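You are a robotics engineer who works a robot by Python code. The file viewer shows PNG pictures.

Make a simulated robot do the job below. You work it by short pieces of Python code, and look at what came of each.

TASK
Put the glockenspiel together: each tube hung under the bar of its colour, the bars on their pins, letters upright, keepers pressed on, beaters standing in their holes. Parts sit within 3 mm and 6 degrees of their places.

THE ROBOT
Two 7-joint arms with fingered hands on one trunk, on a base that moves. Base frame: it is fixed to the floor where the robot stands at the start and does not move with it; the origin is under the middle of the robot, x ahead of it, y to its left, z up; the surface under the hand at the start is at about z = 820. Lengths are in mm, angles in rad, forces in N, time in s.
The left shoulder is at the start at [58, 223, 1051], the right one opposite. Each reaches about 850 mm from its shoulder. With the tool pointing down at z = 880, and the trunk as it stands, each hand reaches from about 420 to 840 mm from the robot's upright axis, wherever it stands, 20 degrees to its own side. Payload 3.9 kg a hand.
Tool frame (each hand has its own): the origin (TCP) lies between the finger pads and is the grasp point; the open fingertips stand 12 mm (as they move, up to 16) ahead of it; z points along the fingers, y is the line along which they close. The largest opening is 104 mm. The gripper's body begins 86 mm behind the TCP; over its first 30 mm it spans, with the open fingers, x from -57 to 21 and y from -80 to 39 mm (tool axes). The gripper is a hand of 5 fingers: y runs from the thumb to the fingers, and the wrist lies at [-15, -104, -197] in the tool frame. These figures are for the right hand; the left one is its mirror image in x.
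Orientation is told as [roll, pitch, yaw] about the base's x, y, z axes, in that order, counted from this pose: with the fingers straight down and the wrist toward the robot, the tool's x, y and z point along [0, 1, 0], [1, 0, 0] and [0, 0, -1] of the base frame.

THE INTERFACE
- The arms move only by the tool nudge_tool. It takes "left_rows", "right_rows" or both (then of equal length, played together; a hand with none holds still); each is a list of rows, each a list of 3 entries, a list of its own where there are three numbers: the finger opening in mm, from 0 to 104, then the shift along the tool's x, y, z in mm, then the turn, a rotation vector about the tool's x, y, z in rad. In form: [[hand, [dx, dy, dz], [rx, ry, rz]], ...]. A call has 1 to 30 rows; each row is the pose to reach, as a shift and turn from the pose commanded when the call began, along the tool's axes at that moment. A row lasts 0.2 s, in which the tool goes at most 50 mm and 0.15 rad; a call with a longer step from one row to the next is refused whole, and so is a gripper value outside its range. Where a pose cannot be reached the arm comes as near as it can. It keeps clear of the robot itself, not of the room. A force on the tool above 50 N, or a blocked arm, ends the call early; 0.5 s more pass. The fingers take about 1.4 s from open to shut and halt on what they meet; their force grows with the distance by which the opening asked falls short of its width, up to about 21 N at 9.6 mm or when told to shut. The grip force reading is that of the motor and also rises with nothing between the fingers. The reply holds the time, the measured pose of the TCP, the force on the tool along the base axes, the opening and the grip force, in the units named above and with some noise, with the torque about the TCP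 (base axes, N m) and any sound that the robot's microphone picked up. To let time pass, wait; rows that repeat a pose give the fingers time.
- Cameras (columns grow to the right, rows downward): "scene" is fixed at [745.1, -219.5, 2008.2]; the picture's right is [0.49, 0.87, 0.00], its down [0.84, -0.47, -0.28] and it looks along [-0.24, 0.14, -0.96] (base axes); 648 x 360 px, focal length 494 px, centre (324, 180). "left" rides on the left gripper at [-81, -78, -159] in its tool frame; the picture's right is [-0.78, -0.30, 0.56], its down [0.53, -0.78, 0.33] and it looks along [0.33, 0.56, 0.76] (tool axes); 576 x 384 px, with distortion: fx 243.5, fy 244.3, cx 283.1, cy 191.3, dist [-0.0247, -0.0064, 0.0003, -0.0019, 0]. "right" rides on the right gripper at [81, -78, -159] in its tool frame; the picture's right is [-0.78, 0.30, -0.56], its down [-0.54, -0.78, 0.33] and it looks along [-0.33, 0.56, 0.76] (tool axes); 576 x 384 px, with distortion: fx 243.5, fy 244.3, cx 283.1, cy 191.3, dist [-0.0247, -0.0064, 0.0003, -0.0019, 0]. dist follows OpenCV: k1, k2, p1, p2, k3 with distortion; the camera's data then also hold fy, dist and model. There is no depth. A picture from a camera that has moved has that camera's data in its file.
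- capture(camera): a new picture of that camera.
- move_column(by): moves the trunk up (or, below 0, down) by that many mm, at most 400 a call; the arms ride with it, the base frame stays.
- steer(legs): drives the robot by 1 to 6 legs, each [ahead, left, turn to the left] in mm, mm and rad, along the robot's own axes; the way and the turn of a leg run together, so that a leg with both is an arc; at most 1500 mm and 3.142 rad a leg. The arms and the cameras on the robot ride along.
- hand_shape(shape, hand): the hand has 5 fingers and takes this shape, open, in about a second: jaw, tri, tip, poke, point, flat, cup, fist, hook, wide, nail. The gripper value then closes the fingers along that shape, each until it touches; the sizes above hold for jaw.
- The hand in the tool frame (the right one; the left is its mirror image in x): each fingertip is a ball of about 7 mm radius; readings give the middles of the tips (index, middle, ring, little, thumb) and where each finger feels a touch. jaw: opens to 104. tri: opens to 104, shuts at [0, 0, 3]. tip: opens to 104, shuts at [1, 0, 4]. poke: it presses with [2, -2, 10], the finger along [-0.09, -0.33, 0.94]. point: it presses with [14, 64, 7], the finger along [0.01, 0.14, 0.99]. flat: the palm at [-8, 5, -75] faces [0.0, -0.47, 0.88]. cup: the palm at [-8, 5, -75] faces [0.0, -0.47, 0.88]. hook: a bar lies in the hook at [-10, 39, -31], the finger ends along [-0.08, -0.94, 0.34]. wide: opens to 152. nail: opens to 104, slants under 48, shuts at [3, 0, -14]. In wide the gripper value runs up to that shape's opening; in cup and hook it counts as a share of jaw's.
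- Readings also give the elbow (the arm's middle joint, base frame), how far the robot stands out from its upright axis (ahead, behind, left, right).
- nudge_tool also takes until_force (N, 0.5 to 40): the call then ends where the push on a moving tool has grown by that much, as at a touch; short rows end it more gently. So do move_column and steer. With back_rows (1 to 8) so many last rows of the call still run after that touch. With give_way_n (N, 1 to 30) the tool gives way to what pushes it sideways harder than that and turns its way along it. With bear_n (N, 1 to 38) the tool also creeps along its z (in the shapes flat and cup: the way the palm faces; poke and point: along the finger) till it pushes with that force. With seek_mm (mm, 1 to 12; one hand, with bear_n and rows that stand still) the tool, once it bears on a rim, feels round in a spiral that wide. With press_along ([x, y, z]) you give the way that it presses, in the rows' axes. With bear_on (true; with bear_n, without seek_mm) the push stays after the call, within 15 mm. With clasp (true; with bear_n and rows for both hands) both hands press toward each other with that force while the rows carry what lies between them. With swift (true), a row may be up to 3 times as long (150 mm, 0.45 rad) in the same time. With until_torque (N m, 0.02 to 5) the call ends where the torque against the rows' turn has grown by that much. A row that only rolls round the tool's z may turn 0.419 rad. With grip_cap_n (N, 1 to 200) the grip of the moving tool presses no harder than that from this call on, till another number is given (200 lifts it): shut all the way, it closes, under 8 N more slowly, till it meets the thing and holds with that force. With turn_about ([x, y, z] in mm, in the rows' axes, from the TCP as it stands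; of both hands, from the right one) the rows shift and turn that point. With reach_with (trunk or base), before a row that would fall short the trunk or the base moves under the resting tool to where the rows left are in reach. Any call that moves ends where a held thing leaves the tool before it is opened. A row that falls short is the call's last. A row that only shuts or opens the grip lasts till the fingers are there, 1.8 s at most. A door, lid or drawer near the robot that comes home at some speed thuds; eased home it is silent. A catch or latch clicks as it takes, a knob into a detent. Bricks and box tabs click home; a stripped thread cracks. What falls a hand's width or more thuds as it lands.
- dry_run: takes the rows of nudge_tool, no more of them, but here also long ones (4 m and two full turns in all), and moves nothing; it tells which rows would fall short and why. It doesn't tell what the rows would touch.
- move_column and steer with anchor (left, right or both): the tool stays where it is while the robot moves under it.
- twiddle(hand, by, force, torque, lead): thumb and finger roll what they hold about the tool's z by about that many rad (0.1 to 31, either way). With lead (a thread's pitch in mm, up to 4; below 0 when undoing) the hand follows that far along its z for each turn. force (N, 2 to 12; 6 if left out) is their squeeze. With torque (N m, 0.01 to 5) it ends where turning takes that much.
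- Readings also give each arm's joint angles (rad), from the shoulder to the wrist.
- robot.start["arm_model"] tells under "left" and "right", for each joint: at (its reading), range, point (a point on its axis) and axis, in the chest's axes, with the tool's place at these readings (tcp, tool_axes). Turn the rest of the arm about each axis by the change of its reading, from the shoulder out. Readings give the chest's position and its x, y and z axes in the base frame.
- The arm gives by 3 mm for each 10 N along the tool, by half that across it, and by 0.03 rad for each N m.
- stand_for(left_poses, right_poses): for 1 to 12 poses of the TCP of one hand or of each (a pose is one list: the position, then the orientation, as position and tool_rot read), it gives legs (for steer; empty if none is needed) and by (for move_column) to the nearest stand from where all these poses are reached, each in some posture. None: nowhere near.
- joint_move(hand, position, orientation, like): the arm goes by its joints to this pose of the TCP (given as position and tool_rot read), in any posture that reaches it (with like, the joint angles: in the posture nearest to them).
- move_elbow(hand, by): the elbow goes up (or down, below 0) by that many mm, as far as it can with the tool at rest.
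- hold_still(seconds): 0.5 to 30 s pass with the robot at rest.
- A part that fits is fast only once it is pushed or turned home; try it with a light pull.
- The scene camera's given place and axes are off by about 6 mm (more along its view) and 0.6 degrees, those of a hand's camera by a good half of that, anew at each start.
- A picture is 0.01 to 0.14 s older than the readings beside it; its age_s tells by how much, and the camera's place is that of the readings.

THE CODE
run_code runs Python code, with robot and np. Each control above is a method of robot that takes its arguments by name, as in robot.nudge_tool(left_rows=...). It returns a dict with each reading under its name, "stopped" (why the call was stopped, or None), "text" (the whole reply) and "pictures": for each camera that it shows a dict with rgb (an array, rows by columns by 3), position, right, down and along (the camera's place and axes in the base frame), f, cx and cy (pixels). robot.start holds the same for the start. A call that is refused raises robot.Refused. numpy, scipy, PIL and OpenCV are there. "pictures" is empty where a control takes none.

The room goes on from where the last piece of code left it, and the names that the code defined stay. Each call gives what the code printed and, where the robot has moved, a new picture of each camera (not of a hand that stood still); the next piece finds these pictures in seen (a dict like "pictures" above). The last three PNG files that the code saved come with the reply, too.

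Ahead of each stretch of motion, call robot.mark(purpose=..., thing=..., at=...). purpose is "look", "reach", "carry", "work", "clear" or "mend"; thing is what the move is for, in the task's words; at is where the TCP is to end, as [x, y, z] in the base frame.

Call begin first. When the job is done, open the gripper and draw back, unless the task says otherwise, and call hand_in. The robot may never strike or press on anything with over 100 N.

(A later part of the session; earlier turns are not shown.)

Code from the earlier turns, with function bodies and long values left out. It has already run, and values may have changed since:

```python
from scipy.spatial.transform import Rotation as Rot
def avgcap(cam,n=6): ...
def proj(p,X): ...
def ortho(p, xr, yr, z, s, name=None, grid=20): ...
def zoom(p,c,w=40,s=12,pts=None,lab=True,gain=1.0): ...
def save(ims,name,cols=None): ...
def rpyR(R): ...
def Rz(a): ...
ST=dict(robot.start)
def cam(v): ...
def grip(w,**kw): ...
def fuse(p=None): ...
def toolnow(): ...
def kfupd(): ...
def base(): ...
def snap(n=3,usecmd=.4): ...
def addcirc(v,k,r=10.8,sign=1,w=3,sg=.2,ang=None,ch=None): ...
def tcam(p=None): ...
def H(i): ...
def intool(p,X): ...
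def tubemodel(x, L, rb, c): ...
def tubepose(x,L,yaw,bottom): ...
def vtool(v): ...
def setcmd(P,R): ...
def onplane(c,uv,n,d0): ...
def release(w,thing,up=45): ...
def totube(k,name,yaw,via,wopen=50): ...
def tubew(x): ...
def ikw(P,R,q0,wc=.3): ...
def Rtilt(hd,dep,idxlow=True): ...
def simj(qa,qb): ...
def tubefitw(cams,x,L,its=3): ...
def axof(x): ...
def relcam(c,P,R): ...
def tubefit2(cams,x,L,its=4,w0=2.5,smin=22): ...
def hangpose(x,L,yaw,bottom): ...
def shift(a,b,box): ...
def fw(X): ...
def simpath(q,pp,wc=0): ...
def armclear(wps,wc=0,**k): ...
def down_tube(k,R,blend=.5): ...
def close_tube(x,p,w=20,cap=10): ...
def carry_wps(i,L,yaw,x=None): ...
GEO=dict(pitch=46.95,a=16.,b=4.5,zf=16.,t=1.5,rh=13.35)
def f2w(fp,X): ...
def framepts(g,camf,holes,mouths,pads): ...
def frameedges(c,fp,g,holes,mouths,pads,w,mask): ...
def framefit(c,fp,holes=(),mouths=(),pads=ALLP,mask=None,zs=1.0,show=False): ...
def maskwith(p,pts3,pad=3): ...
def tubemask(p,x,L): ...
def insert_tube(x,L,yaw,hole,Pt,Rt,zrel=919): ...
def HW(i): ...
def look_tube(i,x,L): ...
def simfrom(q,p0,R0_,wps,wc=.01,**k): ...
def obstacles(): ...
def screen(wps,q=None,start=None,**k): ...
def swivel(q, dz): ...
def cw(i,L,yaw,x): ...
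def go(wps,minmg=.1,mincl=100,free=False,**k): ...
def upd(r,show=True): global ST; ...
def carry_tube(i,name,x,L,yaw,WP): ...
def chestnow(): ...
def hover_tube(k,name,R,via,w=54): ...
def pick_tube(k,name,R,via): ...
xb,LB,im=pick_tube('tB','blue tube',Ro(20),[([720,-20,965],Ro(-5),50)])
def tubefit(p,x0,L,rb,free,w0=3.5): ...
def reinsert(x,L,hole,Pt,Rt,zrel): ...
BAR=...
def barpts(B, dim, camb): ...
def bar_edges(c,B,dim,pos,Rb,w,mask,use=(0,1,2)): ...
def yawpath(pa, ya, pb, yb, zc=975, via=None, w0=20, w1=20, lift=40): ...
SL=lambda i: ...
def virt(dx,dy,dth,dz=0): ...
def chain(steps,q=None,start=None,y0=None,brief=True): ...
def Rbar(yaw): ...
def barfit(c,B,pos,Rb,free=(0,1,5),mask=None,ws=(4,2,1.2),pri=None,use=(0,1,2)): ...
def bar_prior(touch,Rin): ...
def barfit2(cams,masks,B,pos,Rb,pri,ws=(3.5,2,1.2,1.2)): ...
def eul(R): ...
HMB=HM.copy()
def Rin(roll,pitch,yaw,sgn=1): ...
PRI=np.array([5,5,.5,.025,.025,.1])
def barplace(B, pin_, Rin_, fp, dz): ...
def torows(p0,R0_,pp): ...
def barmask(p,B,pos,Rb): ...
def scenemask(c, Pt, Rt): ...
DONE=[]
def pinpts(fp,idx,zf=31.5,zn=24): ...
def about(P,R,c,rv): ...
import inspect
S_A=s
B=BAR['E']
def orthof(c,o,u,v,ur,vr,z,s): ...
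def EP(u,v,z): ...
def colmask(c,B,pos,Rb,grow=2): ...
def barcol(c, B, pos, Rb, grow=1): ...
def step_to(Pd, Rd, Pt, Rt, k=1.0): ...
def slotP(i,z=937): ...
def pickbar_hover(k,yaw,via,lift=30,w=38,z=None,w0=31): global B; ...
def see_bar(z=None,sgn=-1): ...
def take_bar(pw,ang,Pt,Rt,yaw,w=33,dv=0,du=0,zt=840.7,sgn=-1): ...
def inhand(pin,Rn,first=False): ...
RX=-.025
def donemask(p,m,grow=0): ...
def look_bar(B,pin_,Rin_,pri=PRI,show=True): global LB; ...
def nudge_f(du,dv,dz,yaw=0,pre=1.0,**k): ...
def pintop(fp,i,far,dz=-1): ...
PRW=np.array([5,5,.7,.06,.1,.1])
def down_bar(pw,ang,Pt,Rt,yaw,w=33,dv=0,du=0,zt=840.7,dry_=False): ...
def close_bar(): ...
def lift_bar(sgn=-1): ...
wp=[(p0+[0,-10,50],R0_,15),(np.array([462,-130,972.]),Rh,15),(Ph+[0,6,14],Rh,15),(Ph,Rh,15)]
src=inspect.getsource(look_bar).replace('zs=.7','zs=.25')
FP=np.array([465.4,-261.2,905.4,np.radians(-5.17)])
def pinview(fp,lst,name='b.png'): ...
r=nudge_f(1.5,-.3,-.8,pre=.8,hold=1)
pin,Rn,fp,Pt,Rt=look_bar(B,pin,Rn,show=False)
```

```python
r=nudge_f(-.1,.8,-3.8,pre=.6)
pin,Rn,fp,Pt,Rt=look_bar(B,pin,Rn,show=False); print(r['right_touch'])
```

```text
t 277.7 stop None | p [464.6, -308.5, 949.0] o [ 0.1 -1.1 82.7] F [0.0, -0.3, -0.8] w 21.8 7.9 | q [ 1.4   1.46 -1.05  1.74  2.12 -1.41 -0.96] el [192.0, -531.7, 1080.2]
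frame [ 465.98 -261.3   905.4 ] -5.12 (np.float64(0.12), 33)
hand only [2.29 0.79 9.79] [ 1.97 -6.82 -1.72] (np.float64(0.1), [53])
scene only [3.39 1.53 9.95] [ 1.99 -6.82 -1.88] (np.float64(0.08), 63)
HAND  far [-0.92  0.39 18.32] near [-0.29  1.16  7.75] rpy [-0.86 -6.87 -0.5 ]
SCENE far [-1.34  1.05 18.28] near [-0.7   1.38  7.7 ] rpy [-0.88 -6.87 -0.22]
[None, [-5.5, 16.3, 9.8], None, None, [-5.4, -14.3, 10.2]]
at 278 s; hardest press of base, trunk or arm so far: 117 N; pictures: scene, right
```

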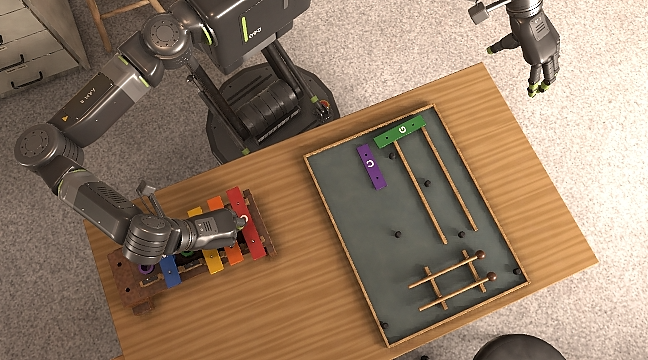

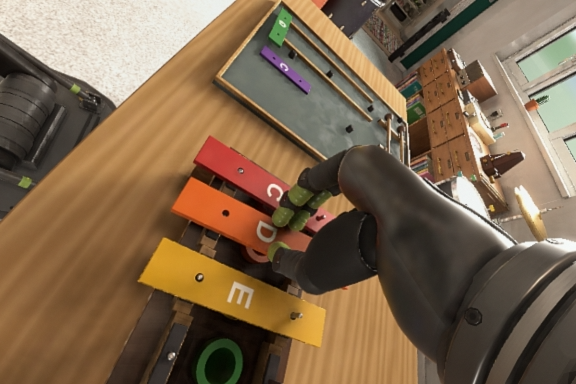

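```python
robot.mark(purpose='mend',thing='orange D bar',at=slotP(2).round().tolist())
r=nudge_f(.2,-.8,-.3,pre=.3,hold=1)
pin,Rn,fp,Pt,Rt=look_bar(B,pin,Rn,pri=PRW); print(r['right_touch'])
pinview(fp,((1,0),(1,1),(2,0),(3,0),(3,1)))
```

```text
t 278.2 stop None | p [464.3, -307.8, 948.7] o [ 0.1 -1.1 82.7] F [-0.7, 0.9, -0.2] w 21.8 8.0 | q [ 1.4   1.46 -1.05  1.74  2.12 -1.41 -0.96] el [192.0, -531.7, 1080.2]
frame [ 465.74 -261.04  905.41] -5.14 (np.float64(0.09), 32)
hand only [ 2.28  1.01 10.14] [ 2.82 -9.32 -1.91] (np.float64(0.1), [52])
scene only [ 2.68  1.56 10.23] [ 2.82 -9.32 -1.94] (np.float64(0.1), 64)
HAND  far [-0.85  0.42 19.3 ] near [0.32 0.91 4.97] rpy [-1.72 -9.33 -0.32]
SCENE far [-0.85  0.97 19.33] near [0.32 1.25 5.  ] rpy [-1.73 -9.33 -0.19]
[None, [-4.3, 15.3, 10.6], None, None, [-5.7, -13.2, 10.1]]
at 278 s; hardest press of base, trunk or arm so far: 117 N; pictures: scene, a.png, b.png
```

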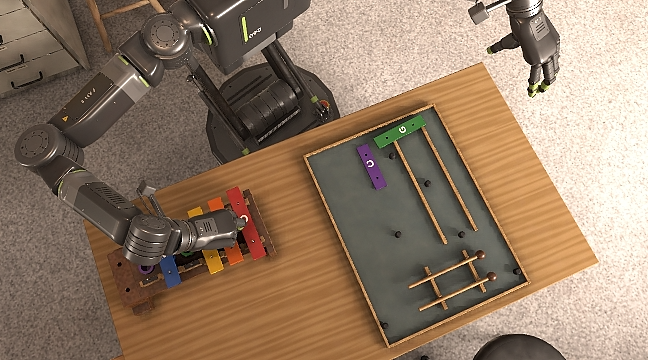

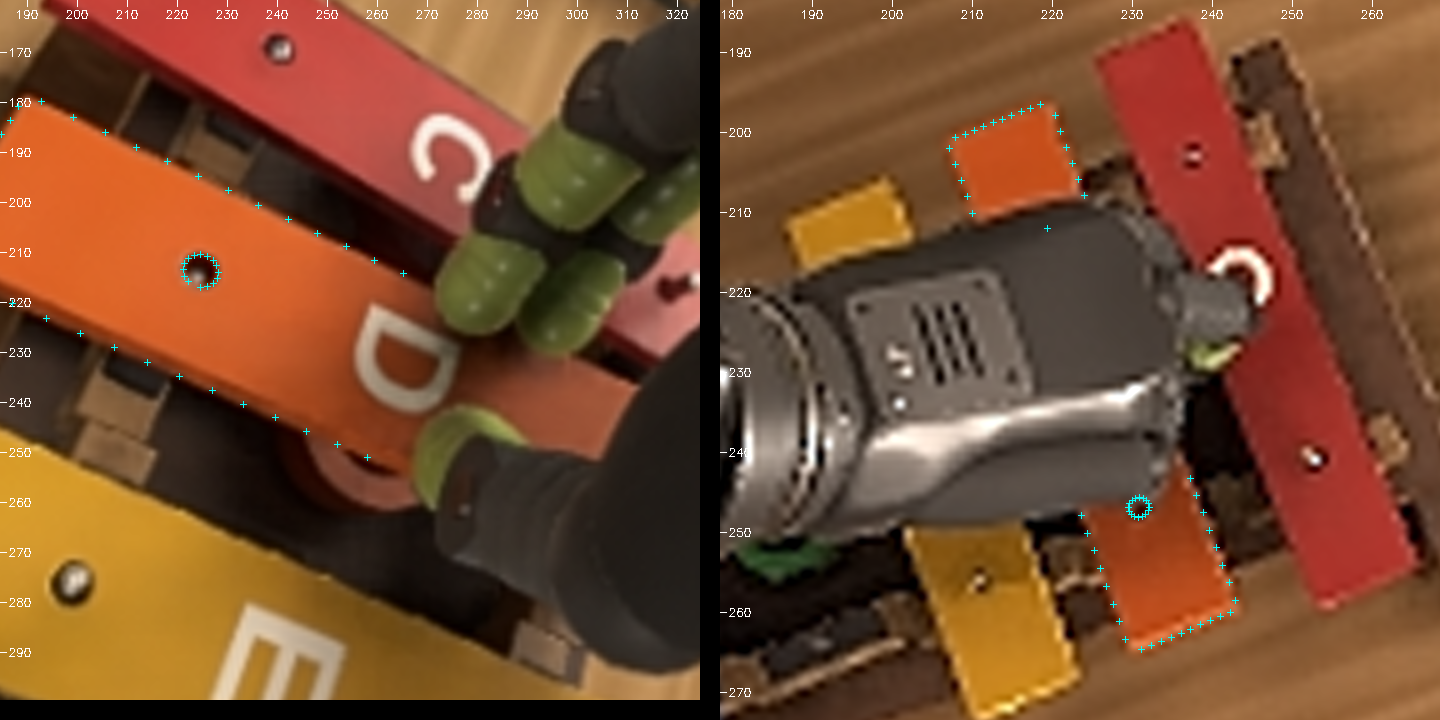

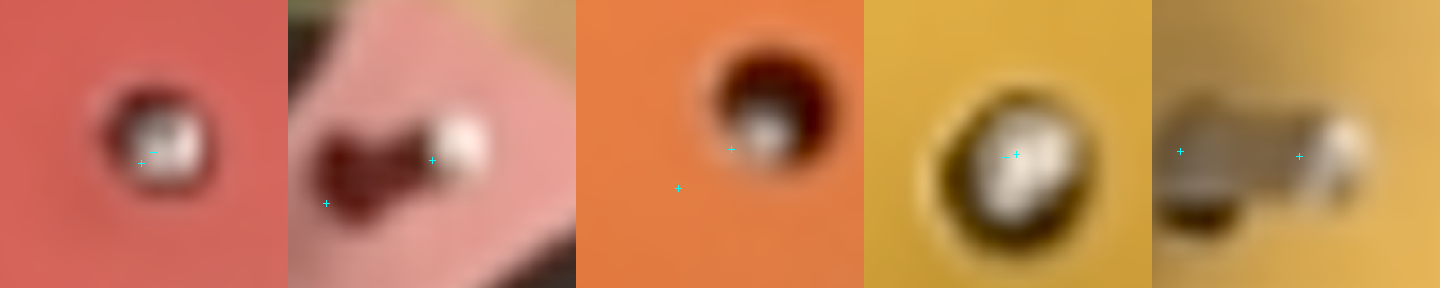

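```python
r=nudge_f(0,-.3,-7,pre=1,until_force=3)
pin,Rn,fp,Pt,Rt=look_bar(B,pin,Rn,pri=PRW); print(r['right_touch'])
```

```text
t 279.7 stop None | p [464.2, -308.6, 940.5] o [ 0.1 -1.1 82.7] F [0.0, -0.3, -0.4] w 21.8 8.4 | q [ 1.38  1.47 -1.06  1.74  2.12 -1.39 -0.98] el [187.3, -532.6, 1077.5]
frame [ 465.88 -261.    905.41] -5.12 (np.float64(0.15), 28)
hand only [1.81 1.3  9.79] [ 1.95 -3.98 -2.03] (np.float64(0.11), [53])
scene only [2.59 1.49 9.85] [ 1.93 -3.99 -1.7 ] (np.float64(0.08), 61)
HAND  far [-0.04 -0.12  8.57] near [0.17 0.05 2.4 ] rpy [-0.85 -4.   -0.11]
SCENE far [-0.29 -0.12  8.62] near [-0.07  0.36  2.45] rpy [-0.83 -4.   -0.31]
[None, [-4.8, 16.8, 11.6], None, None, [-5.4, -12.8, 10.6]]
at 280 s; hardest press of base, trunk or arm so far: 117 N; pictures: scene, right, a.png, b.png
```

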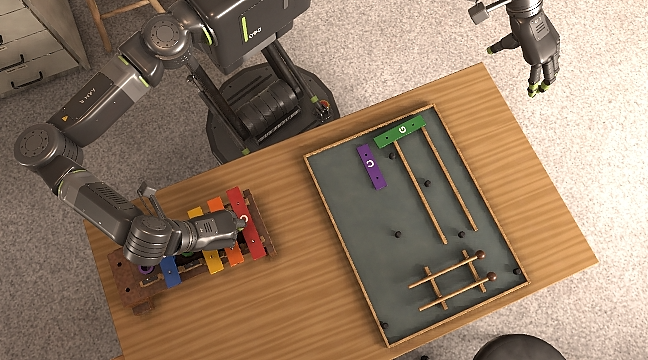

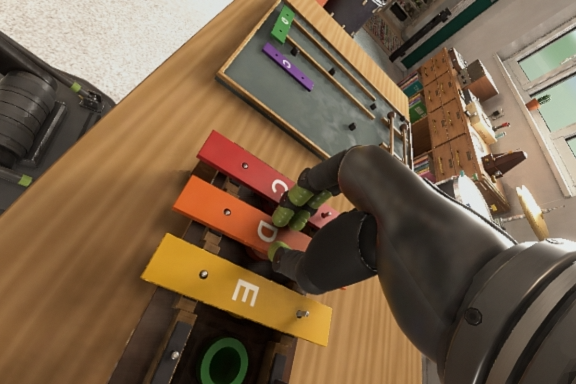

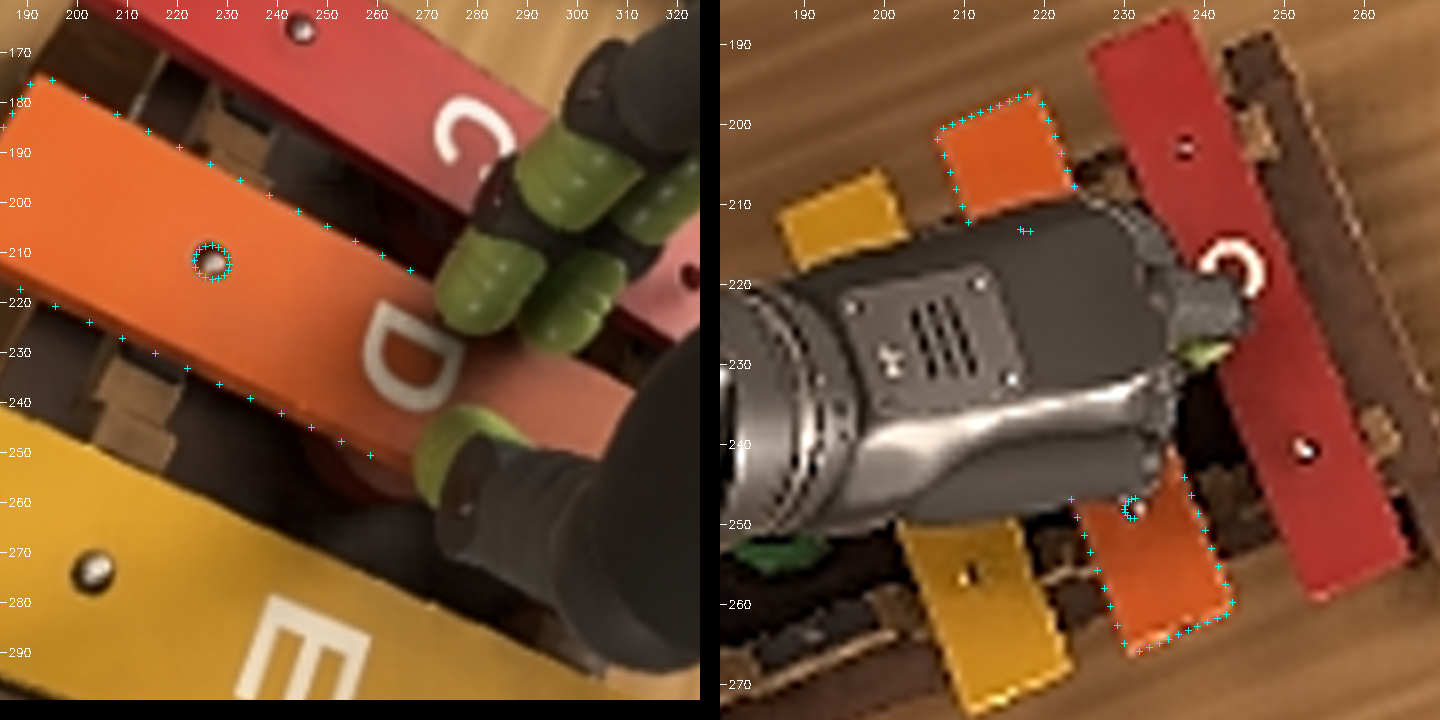

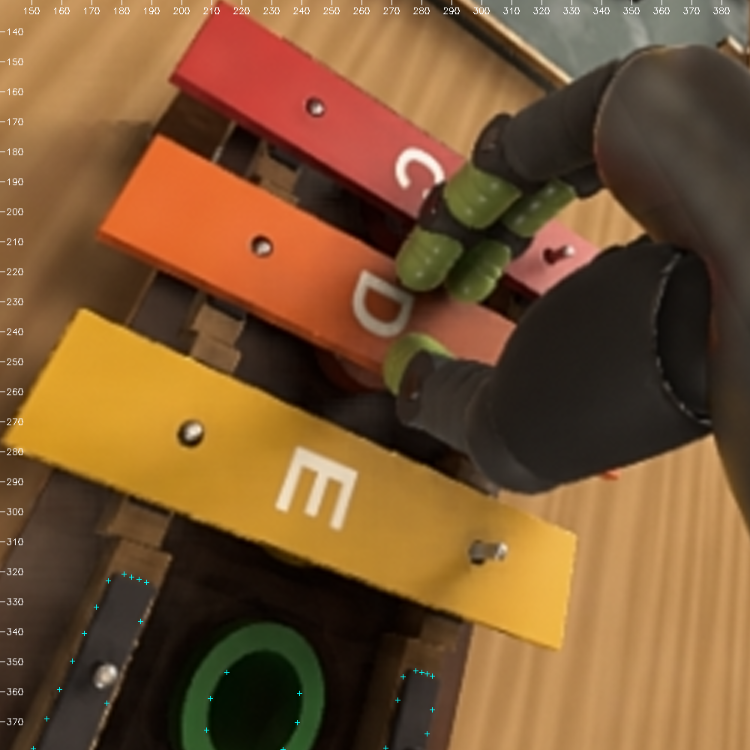

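```python
robot.mark(purpose='carry',thing='orange D bar',at=slotP(2).round().tolist())
r=nudge_f(0,0,-3.5,pre=3.5,until_force=3)
p0,R0_=release(27,'orange D bar',up=30); DONE.append('D')
ZG=844.9
wp=pickbar_hover('G',-1,[470,-60,972],lift=32,w=40,z=ZG,w0=27); print(screen(wp))
robot.mark(purpose='reach',thing='green G bar',at=[423,183,847])
r=go(wp,rad=18,hold=1)
p=snap(4); Pt,Rt=p['tool']; s=cam(avgcap('scene',6))
pw,Rw,e,uv=barfit(cam(p),B,np.r_[B['pos'][:2],ZG],Rz(np.radians(B['ang']))); ang=np.degrees(np.arctan2(Rw[1,0],Rw[0,0])); print(pw,ang,e,Pt)
pw_,Rw_,e,uv=barfit(cam(p),B,pw,Rw,free=(0,1,2,4,5),pri=np.array([5,5,2,.05,.05,.05])); print(pw_,np.degrees(Rot.from_matrix(Rw_).as_euler('xyz')),e)
save([zoom(p,(265,230),110,4,pts=uv),zoom(s,proj(s,slotP(3))[0],55,8)],'a.png')
```

```text
t 280.5 stop None | p [465.0, -309.3, 937.2] o [ 0.1 -1.1 82.7] F [0.0, 0.2, -1.1] w 21.8 8.0 | q [ 1.37  1.46 -1.06  1.74  2.12 -1.38 -0.98] el [189.6, -532.0, 1075.0]
t 281.6 stop None | p [465.1, -309.2, 937.6] o [ 0.1 -1.1 82.7] F [0.5, 0.0, -0.2] w 28.8 0.0 | q [ 1.37  1.46 -1.06  1.74  2.12 -1.38 -0.98] el [189.6, -532.0, 1075.0]
{'elbow': 158, 'link': 158, 'mg': np.float64(0.18), 'j': 6, 'err': np.float64(0.0), 'q': array([ 1.62, -0.06, -1.54,  1.63,  0.85, -1.8 ,  1.81]), 'el': array([ 386., -124., 1060.])}
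t 286.1 stop None | p [420.6, 182.8, 874.1] o [-0.3 -1.4 -1.1] F [0.1, -0.2, 0.1] w 40.8 0.1 | q [ 1.67 -0.05 -1.59  1.65  0.9  -1.77  1.85] el [387.3, -124.7, 1075.3]
[423.43327515 184.41105101 844.9       ] -91.55721008242105 (np.float64(0.24), 62) [421.59363736 182.55459424 874.36877158]
[425.92314073 183.90106949 840.2090715 ] [ 6.33824323e-02  3.44441573e+00 -8.94494256e+01] (np.float64(0.17), 65)
at 286 s; hardest press of base, trunk or arm so far: 117 N; pictures: scene, right, a.png
```

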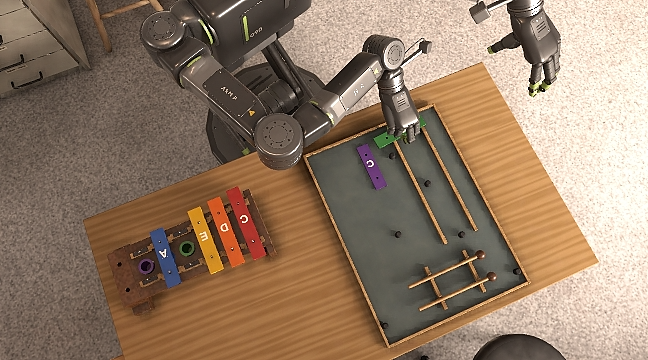

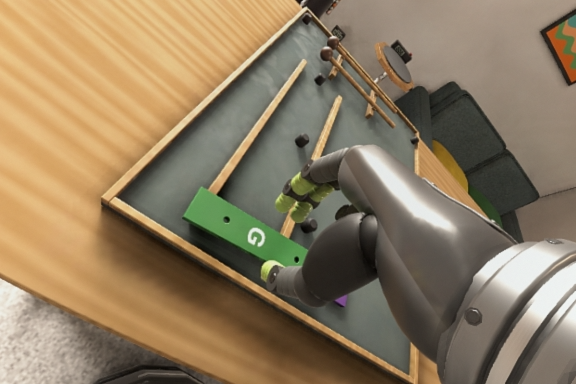

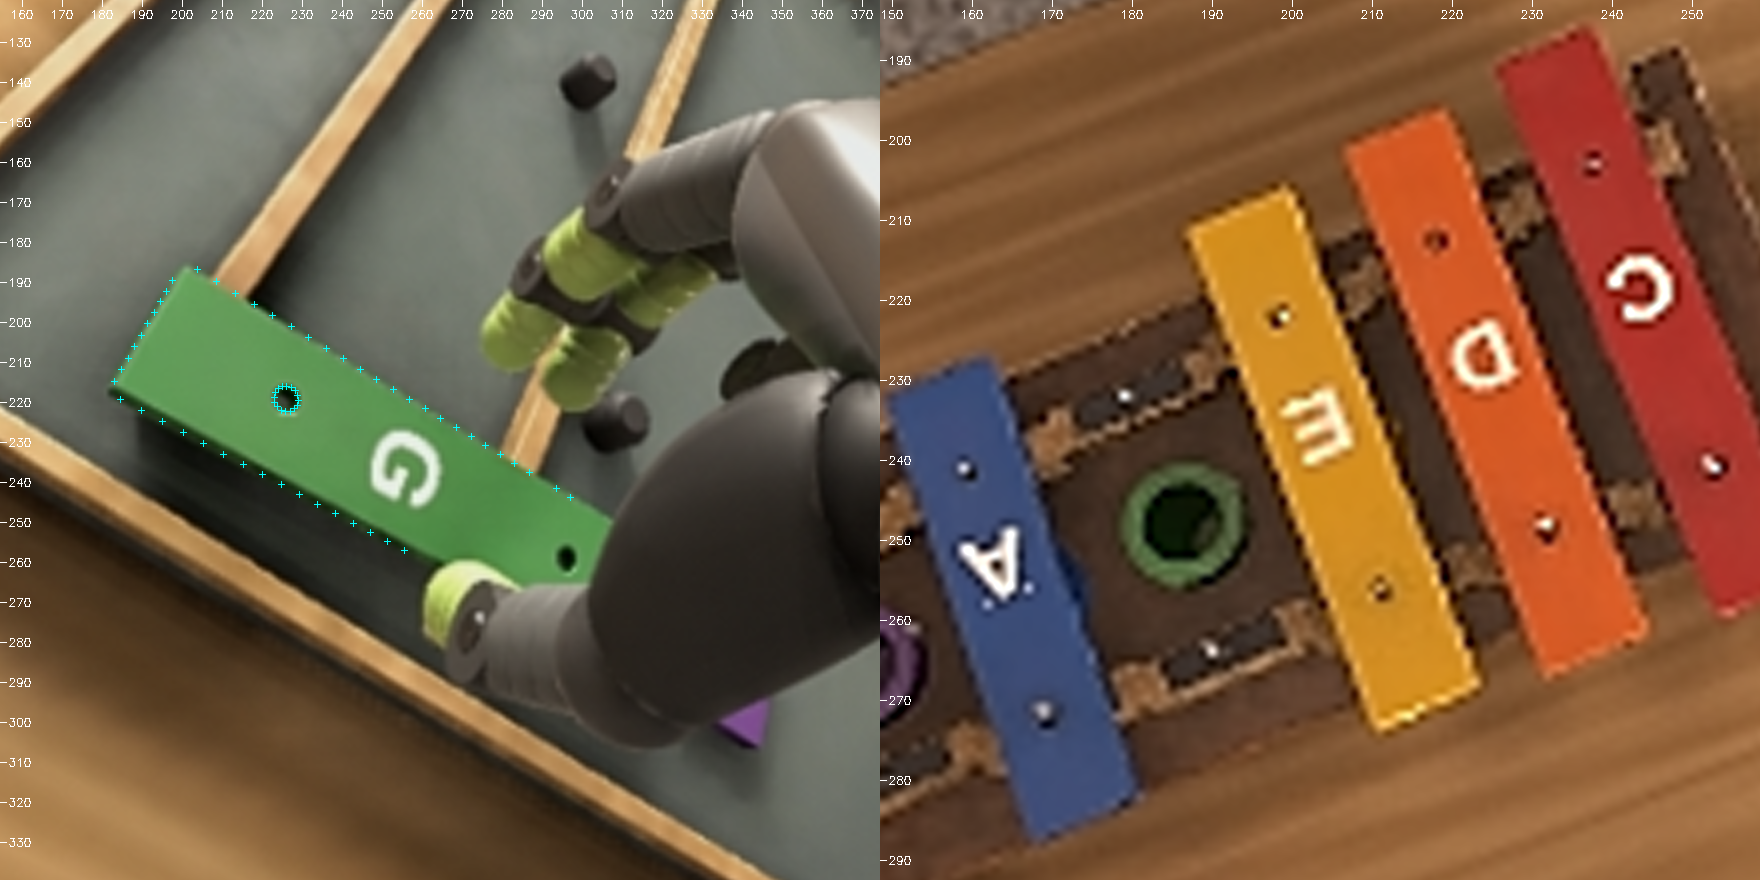

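```python
B['dim']=(138.6,30.1,5.0,2.75,76.4)
m=barcol(S_A,B,None,None,2)
c=cam(p); mh=barcol(c,dict(rgb=c['rgb'][205:215,200:210].reshape(-1,3).mean(0),tol=.09),None,None,4)
for z0 in (845,841):
    pw_,Rw_,e,uv=barfit2([c,S_A],[mh,m],B,np.r_[424,183.5,z0],Rz(np.radians(-91)),np.array([5,5,5,.1,.1,.1])); print(pw_.round(2),np.degrees(Rot.from_matrix(Rw_).as_euler('xyz')).round(2),e)
    pw_,Rw_,e,uv1=barfit2([c],[mh],B,np.r_[424,183.5,z0],Rz(np.radians(-91)),np.array([5,5,5,.1,.1,.1])); print(' hand',pw_.round(2),np.degrees(Rot.from_matrix(Rw_).as_euler('xyz')).round(2),e)
save([zoom(p,(250,230),75,6,pts=uv[0]),zoom(S_A,proj(S_A,pw_)[0],37,12,pts=uv[1])],'a.png')
save([ortho(c,(360,520),(90,300),840,4.5),ortho(S_A,(360,520),(90,300),840,4.5)],'b.png')
```

```text
[423.22 184.75 846.25] [ -5.65   0.58 -90.78] (np.float64(0.2), [78, 98])
 hand [423.66 184.54 845.44] [ -5.02   0.39 -90.79] (np.float64(0.17), [80])
[423.24 184.73 846.2 ] [ -5.66   0.53 -90.81] (np.float64(0.2), [78, 98])
 hand [423.68 184.51 845.38] [ -4.97   0.35 -90.81] (np.float64(0.18), [80])
at 286 s; hardest press of base, trunk or arm so far: 117 N; pictures: a.png, b.png
```

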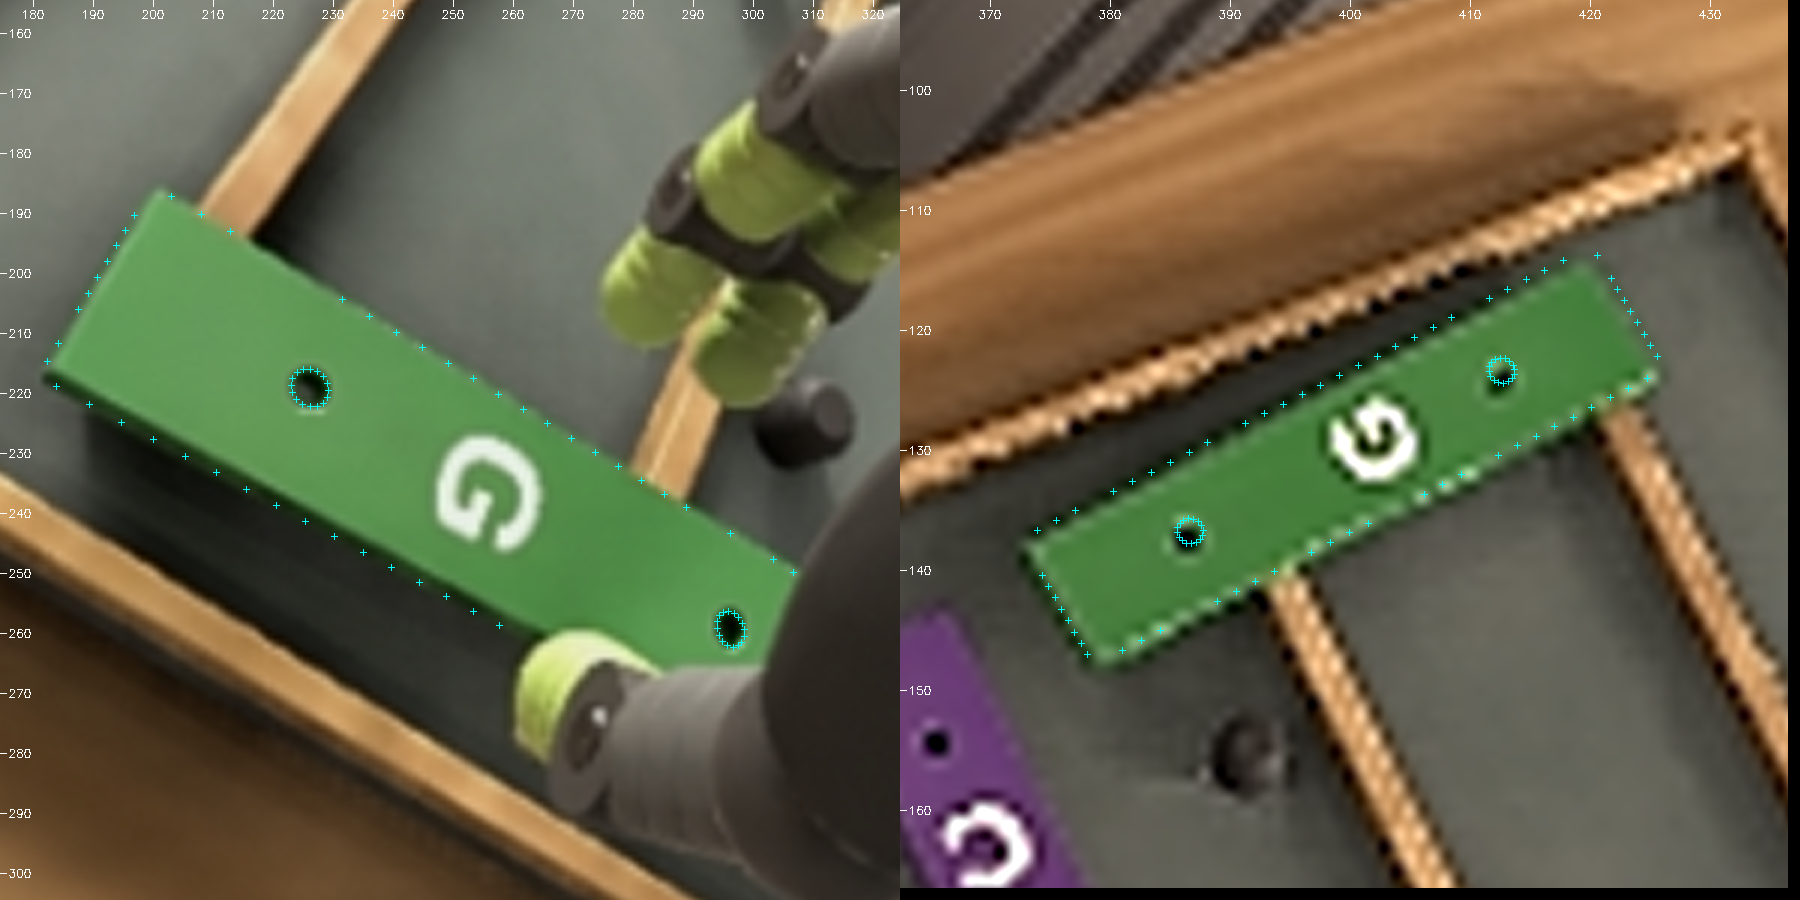

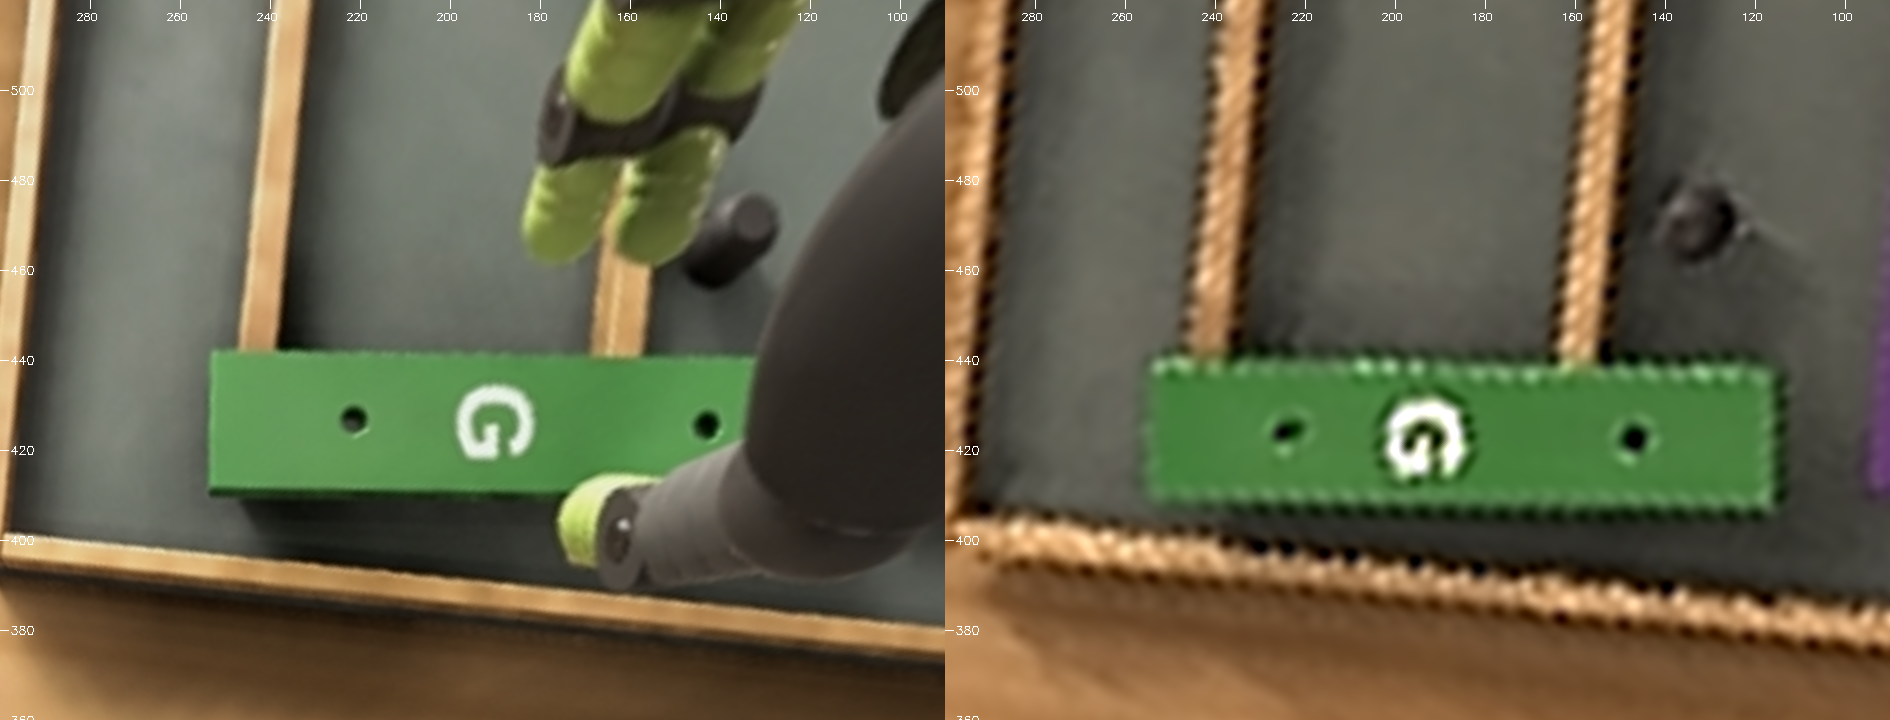

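```python
pw=np.array([423.6,184.5,845.3]); ang=-90.8
Pd=pw+[.6,0,1.5]; Pc,Rc=step_to(Pd,Rbar(ang+90),Pt,Rt)
r=go([(Pc+[0,0,14],Rc,36)],vmax=5,hold=1); Pt,Rt=toolnow(); print(Pt,np.array(r['right_fingertips'])[[0,1,4]])
Pc,Rc=step_to(Pd,Rbar(ang+90),Pt,Rt)
r=go([(Pc+[0,0,9],Rc,36),(Pc,Rc,36)],vmax=4,rad=2,until_force=2.5); print(r['right_touch'])
r=grip(18,grip_cap_n=8); print(r['right_touch'])
p=snap(3); save([zoom(p,(255,230),75,6)],'a.png')
```

```text
t 287.5 stop None | p [427.3, 185.9, 859.9] o [ 0.1 -1.5 -0.6] F [-0.2, 0.8, 0.4] w 37.6 0.1 | q [ 1.65 -0.05 -1.61  1.63  0.88 -1.74  1.85] el [388.0, -124.1, 1068.5]
[425.63496899 185.72865032 860.37134374] [[  9.1  25.1   3.4]
 [ -9.9  24.6   4.5]
 [  0.5 -25.8   3.1]]
t 288.9 stop None | p [424.2, 183.7, 847.0] o [ 0.1 -1.5 -0.6] F [0.6, 0.2, 0.2] w 37.6 0.0 | q [ 1.62 -0.05 -1.63  1.64  0.85 -1.73  1.86] el [384.4, -124.9, 1063.7]
Traceback (most recent call last):
  File "code141", line 5, in <module>
    r=go([(Pc+[0,0,9],Rc,36),(Pc,Rc,36)],vmax=4,rad=2,until_force=2.5); print(r['right_touch'])
                                                                              ~^^^^^^^^^^^^^^^
KeyError: 'right_touch'
at 289 s; hardest press of base, trunk or arm so far: 117 N; pictures: scene, right
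```

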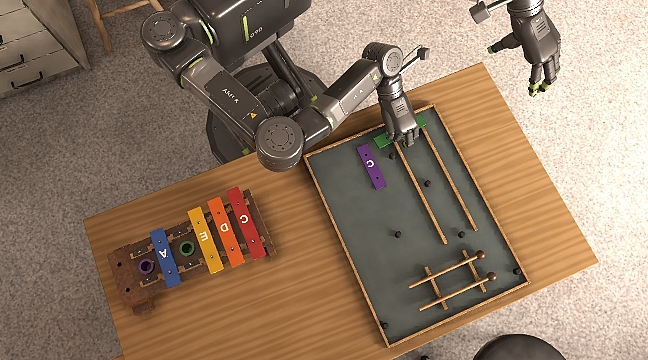

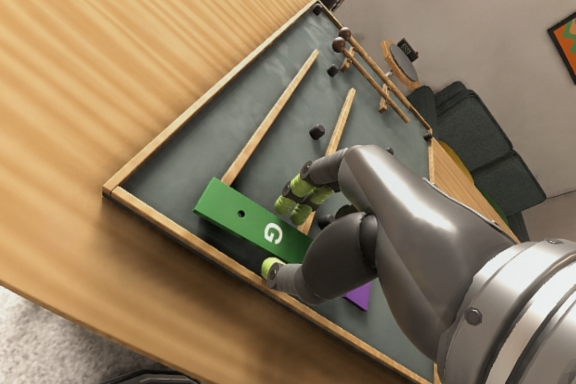

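```python
p=snap(4); Pt,Rt=p['tool']
p1,R1_,e,uv=barfit2([tcam(p)],[HMB],B,(pw-Pt)@Rt,Rt.T@Rz(np.radians(ang)),np.array([5,5,2,.02,.02,.1])); print(p1.round(2),eul(R1_),e)
r=grip(18,grip_cap_n=8); print(r.get('right_touch'))
p=snap(3)
p1,R1_,e,uv=barfit2([tcam(p)],[HMB],B,p1,R1_,np.array([5,5,2,.04,.04,.1])); print(p1.round(2),eul(R1_),e)
save([zoom(p,(255,230),75,6,pts=uv[0])],'a.png')
```

```text
[ 0.19 -0.23  2.23] [ 7.   -0.11 -0.11] (np.float64(0.16), [49])
t 290.2 stop None | p [424.1, 183.7, 847.3] o [ 0.1 -1.5 -0.6] F [-0.3, -0.7, 0.3] w 26.8 8.1 | q [ 1.62 -0.05 -1.63  1.64  0.85 -1.73  1.86] el [384.4, -124.9, 1063.7]
   tips [[7.7, 20.1, 3.9], [-8.6, 19.9, 4.0], [-25.2, -6.4, -60.2], [-36.0, -6.9, -65.8], [-1.0, -21.2, 2.6]]
[[9.1, 15.3, 4.5], [-7.8, 14.1, 4.3], None, None, [-0.5, -15.9, 3.4]]
[ 0.31 -0.4   2.41] [7.79 0.11 0.72] (np.float64(0.15), [44])
at 290 s; hardest press of base, trunk or arm so far: 117 N; pictures: scene, right, a.png
```

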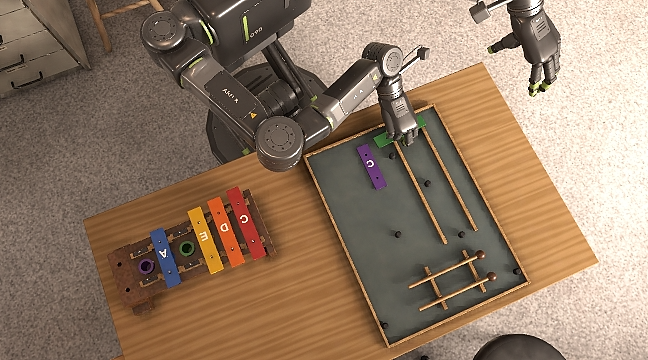

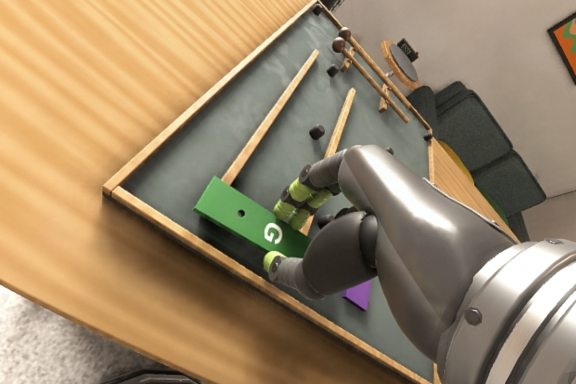

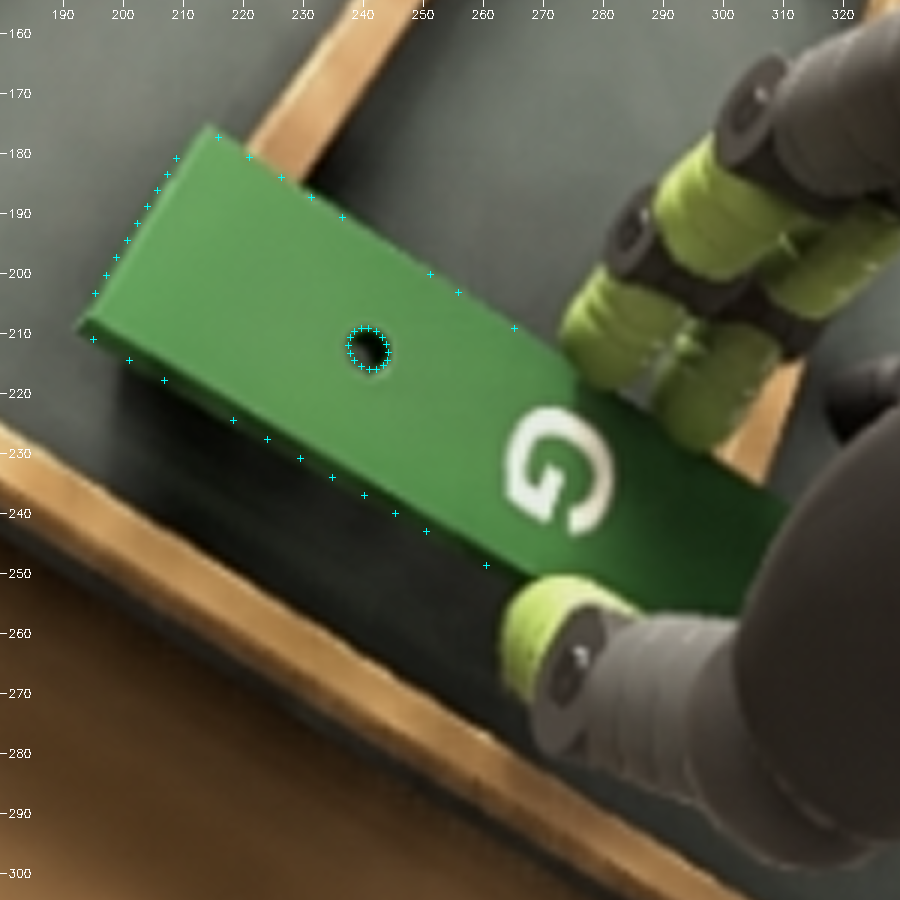

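```python
p0,R0_=base(); robot.mark(purpose='carry',thing=B['name'],at=slotP(4,930).round().tolist())
r=go([(p0+[0,0,24],R0_,18)],vmax=7); print(r['right_fingertips'],r.get('right_touch'))
PRG=np.array([5,5,.5,.003,.025,.1]); _P=PRI; PRI=PRG
pin,Rn=inhand(np.array([.3,-.4,2.3]),Rin(1.5,0,.5,-1)); PRI=_P
Ph,Rh=barplace(B,pin,Rn,FP,22); p0,R0_=base(); y0=np.degrees(rpyR(R0_)[2]); y1=np.degrees(rpyR(Rh)[2])
wp=yawpath(p0,y0,Ph+[0,0,14],y1,via=[460,-110,966],w0=18,w1=18,lift=20)
wp=[(a,R@Rot.from_euler('x',RX).as_matrix(),w) for a,R,w in wp[:-1]]+[(Ph+[0,4,14],Rh,18),(Ph,Rh,18)]; print([a.round() for a,_,_ in wp],screen(wp,vmax=34))
```

```text
t 291.6 stop None | p [426.3, 184.6, 871.6] o [ 0.1 -1.5 -0.6] F [-0.7, 0.6, -0.9] w 26.9 8.0 | q [ 1.67 -0.05 -1.6   1.64  0.9  -1.75  1.85] el [388.7, -125.3, 1079.4]
[[7.7, 20.1, 3.9], [-8.6, 19.9, 4.0], [-25.3, -4.8, -65.9], [-36.8, -6.6, -70.2], [0.1, -20.9, 1.7]] [[8.0, 15.1, 5.1], [-7.9, 15.3, 5.3], None, None, [-0.2, -15.3, 4.0]]
hand [ 0.31 -0.6   2.49] [ 1.58 -0.84  0.98] (np.float64(0.11), [46])
scene [-0.98  0.48  2.5 ] [ 1.6  -0.79 -0.86] (np.float64(0.18), 55)
[array([424., 184., 891.]), array([442.,  37., 951.]), array([ 460., -110.,  966.]), array([ 457., -255.,  966.]), array([ 453., -396.,  965.]), array([ 453., -400.,  951.])] {'elbow': 179, 'link': 179, 'mg': np.float64(0.24), 'j': 6, 'err': np.float64(0.0), 'q': array([ 1.65,  1.55, -1.33,  1.51,  2.22, -1.59, -1.26]), 'el': array([ 167., -538., 1087.])}
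at 292 s; hardest press of base, trunk or arm so far: 117 N; pictures: scene, right, a.png
```

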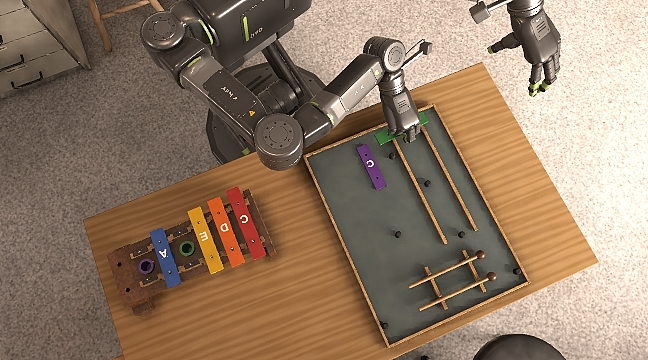

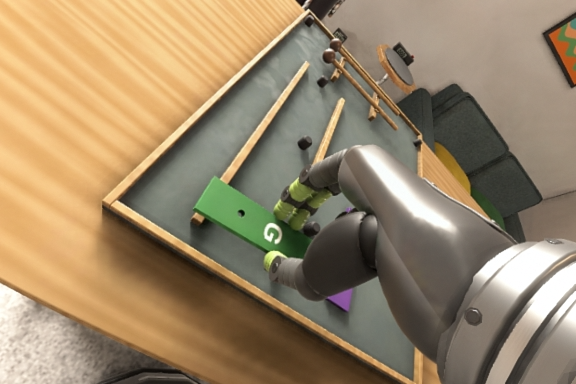

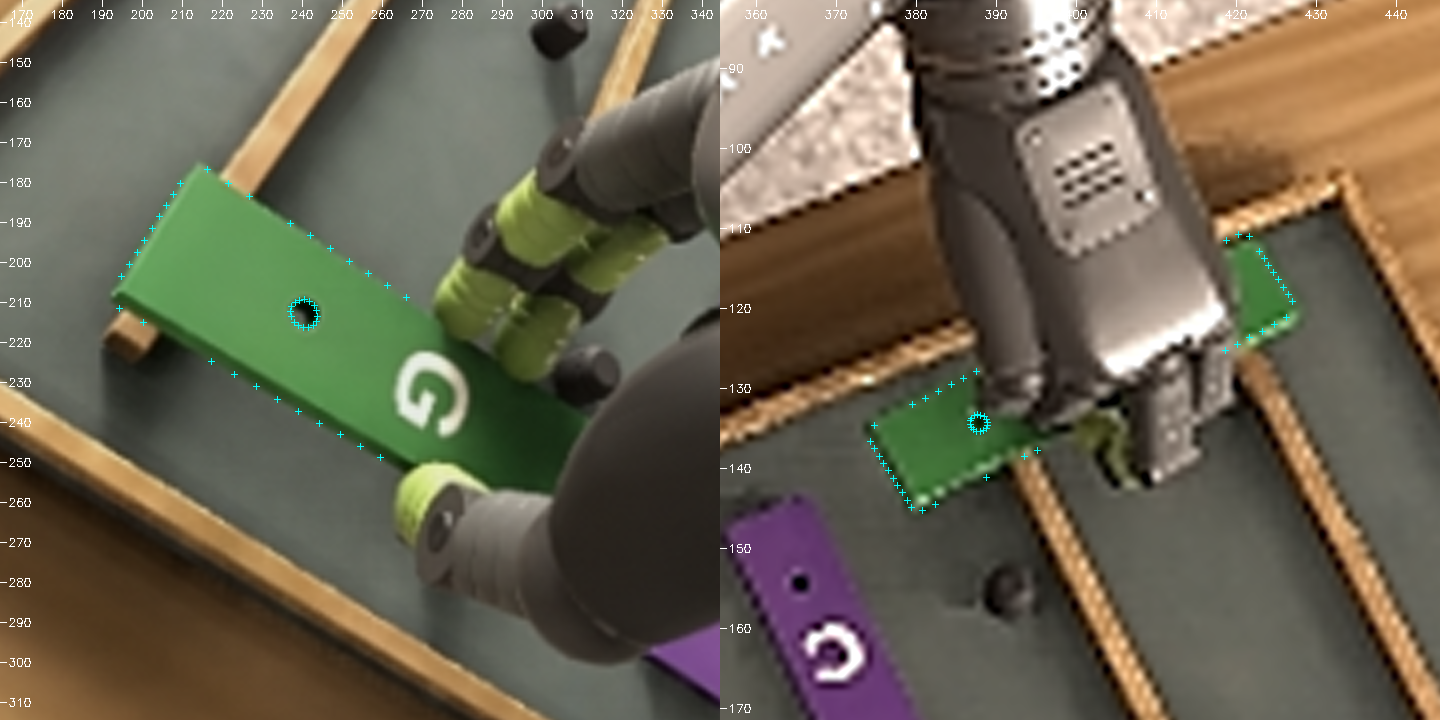

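```python
Rn=Rin(1.5,0,0,-1); Ph,Rh=barplace(B,pin,Rn,FP,23); wp[-2]=(Ph+[0,4,14],Rh,18); wp[-1]=(Ph,Rh,18)
r=go(wp,vmax=34,rad=25,hold=1); print(r.get('right_touch'))
pin,Rn,fp,Pt,Rt=look_bar(B,pin,Rn,pri=PRG)
```

```text
t 293.2 stop stopped in row 7 (right hand): the held thing left the tool; the commanded pose is now the measured one | p [440.1, 75.1, 933.7] o [ 0.1 -1.3 15.6] F [0.0, 0.3, -0.4] w 17.6 8.2 | q [ 1.74  0.39 -1.48  2.03  0.99 -1.63  1.53] el [397.2, -264.8, 1103.4]
Traceback (most recent call last):
  File "code144", line 2, in <module>
    r=go(wp,vmax=34,rad=25,hold=1); print(r.get('right_touch'))
  File "code64", line 7, in go
    if r['stopped'] and not any(a in k for a in ('until_force','bear_n')): raise RuntimeError('stopped')
                                                                           ^^^^^^^^^^^^^^^^^^^^^^^^^^^^^
RuntimeError: stopped
at 293 s; hardest press of base, trunk or arm so far: 117 N; pictures: scene, right
```

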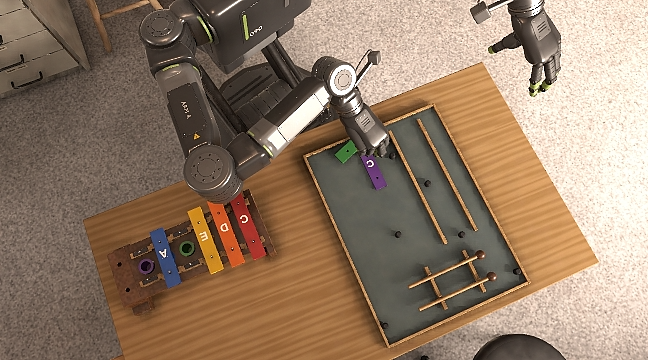

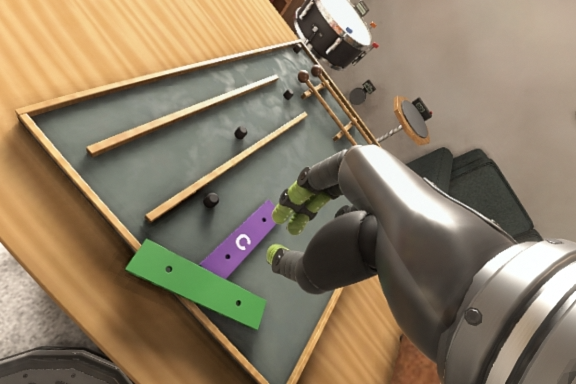

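```python
print([ (k,v) for k,v in ST.items() if 'sound' in k or 'heard' in k])
p=snap(5); c=cam(p); s=cam(avgcap('scene',8)); l=avgcap('left',4); Pt,Rt=p['tool']; S_G=s; P_G=p
save([ortho(c,(340,540),(-20,200),840,4),ortho(s,(340,540),(-20,200),840,4)],'a.png')
save([zoom(p,(200,270),90,5),zoom(l,(490,250),90,5)],'b.png')
```

```text
[]
at 293 s; hardest press of base, trunk or arm so far: 117 N; pictures: a.png, b.png
```

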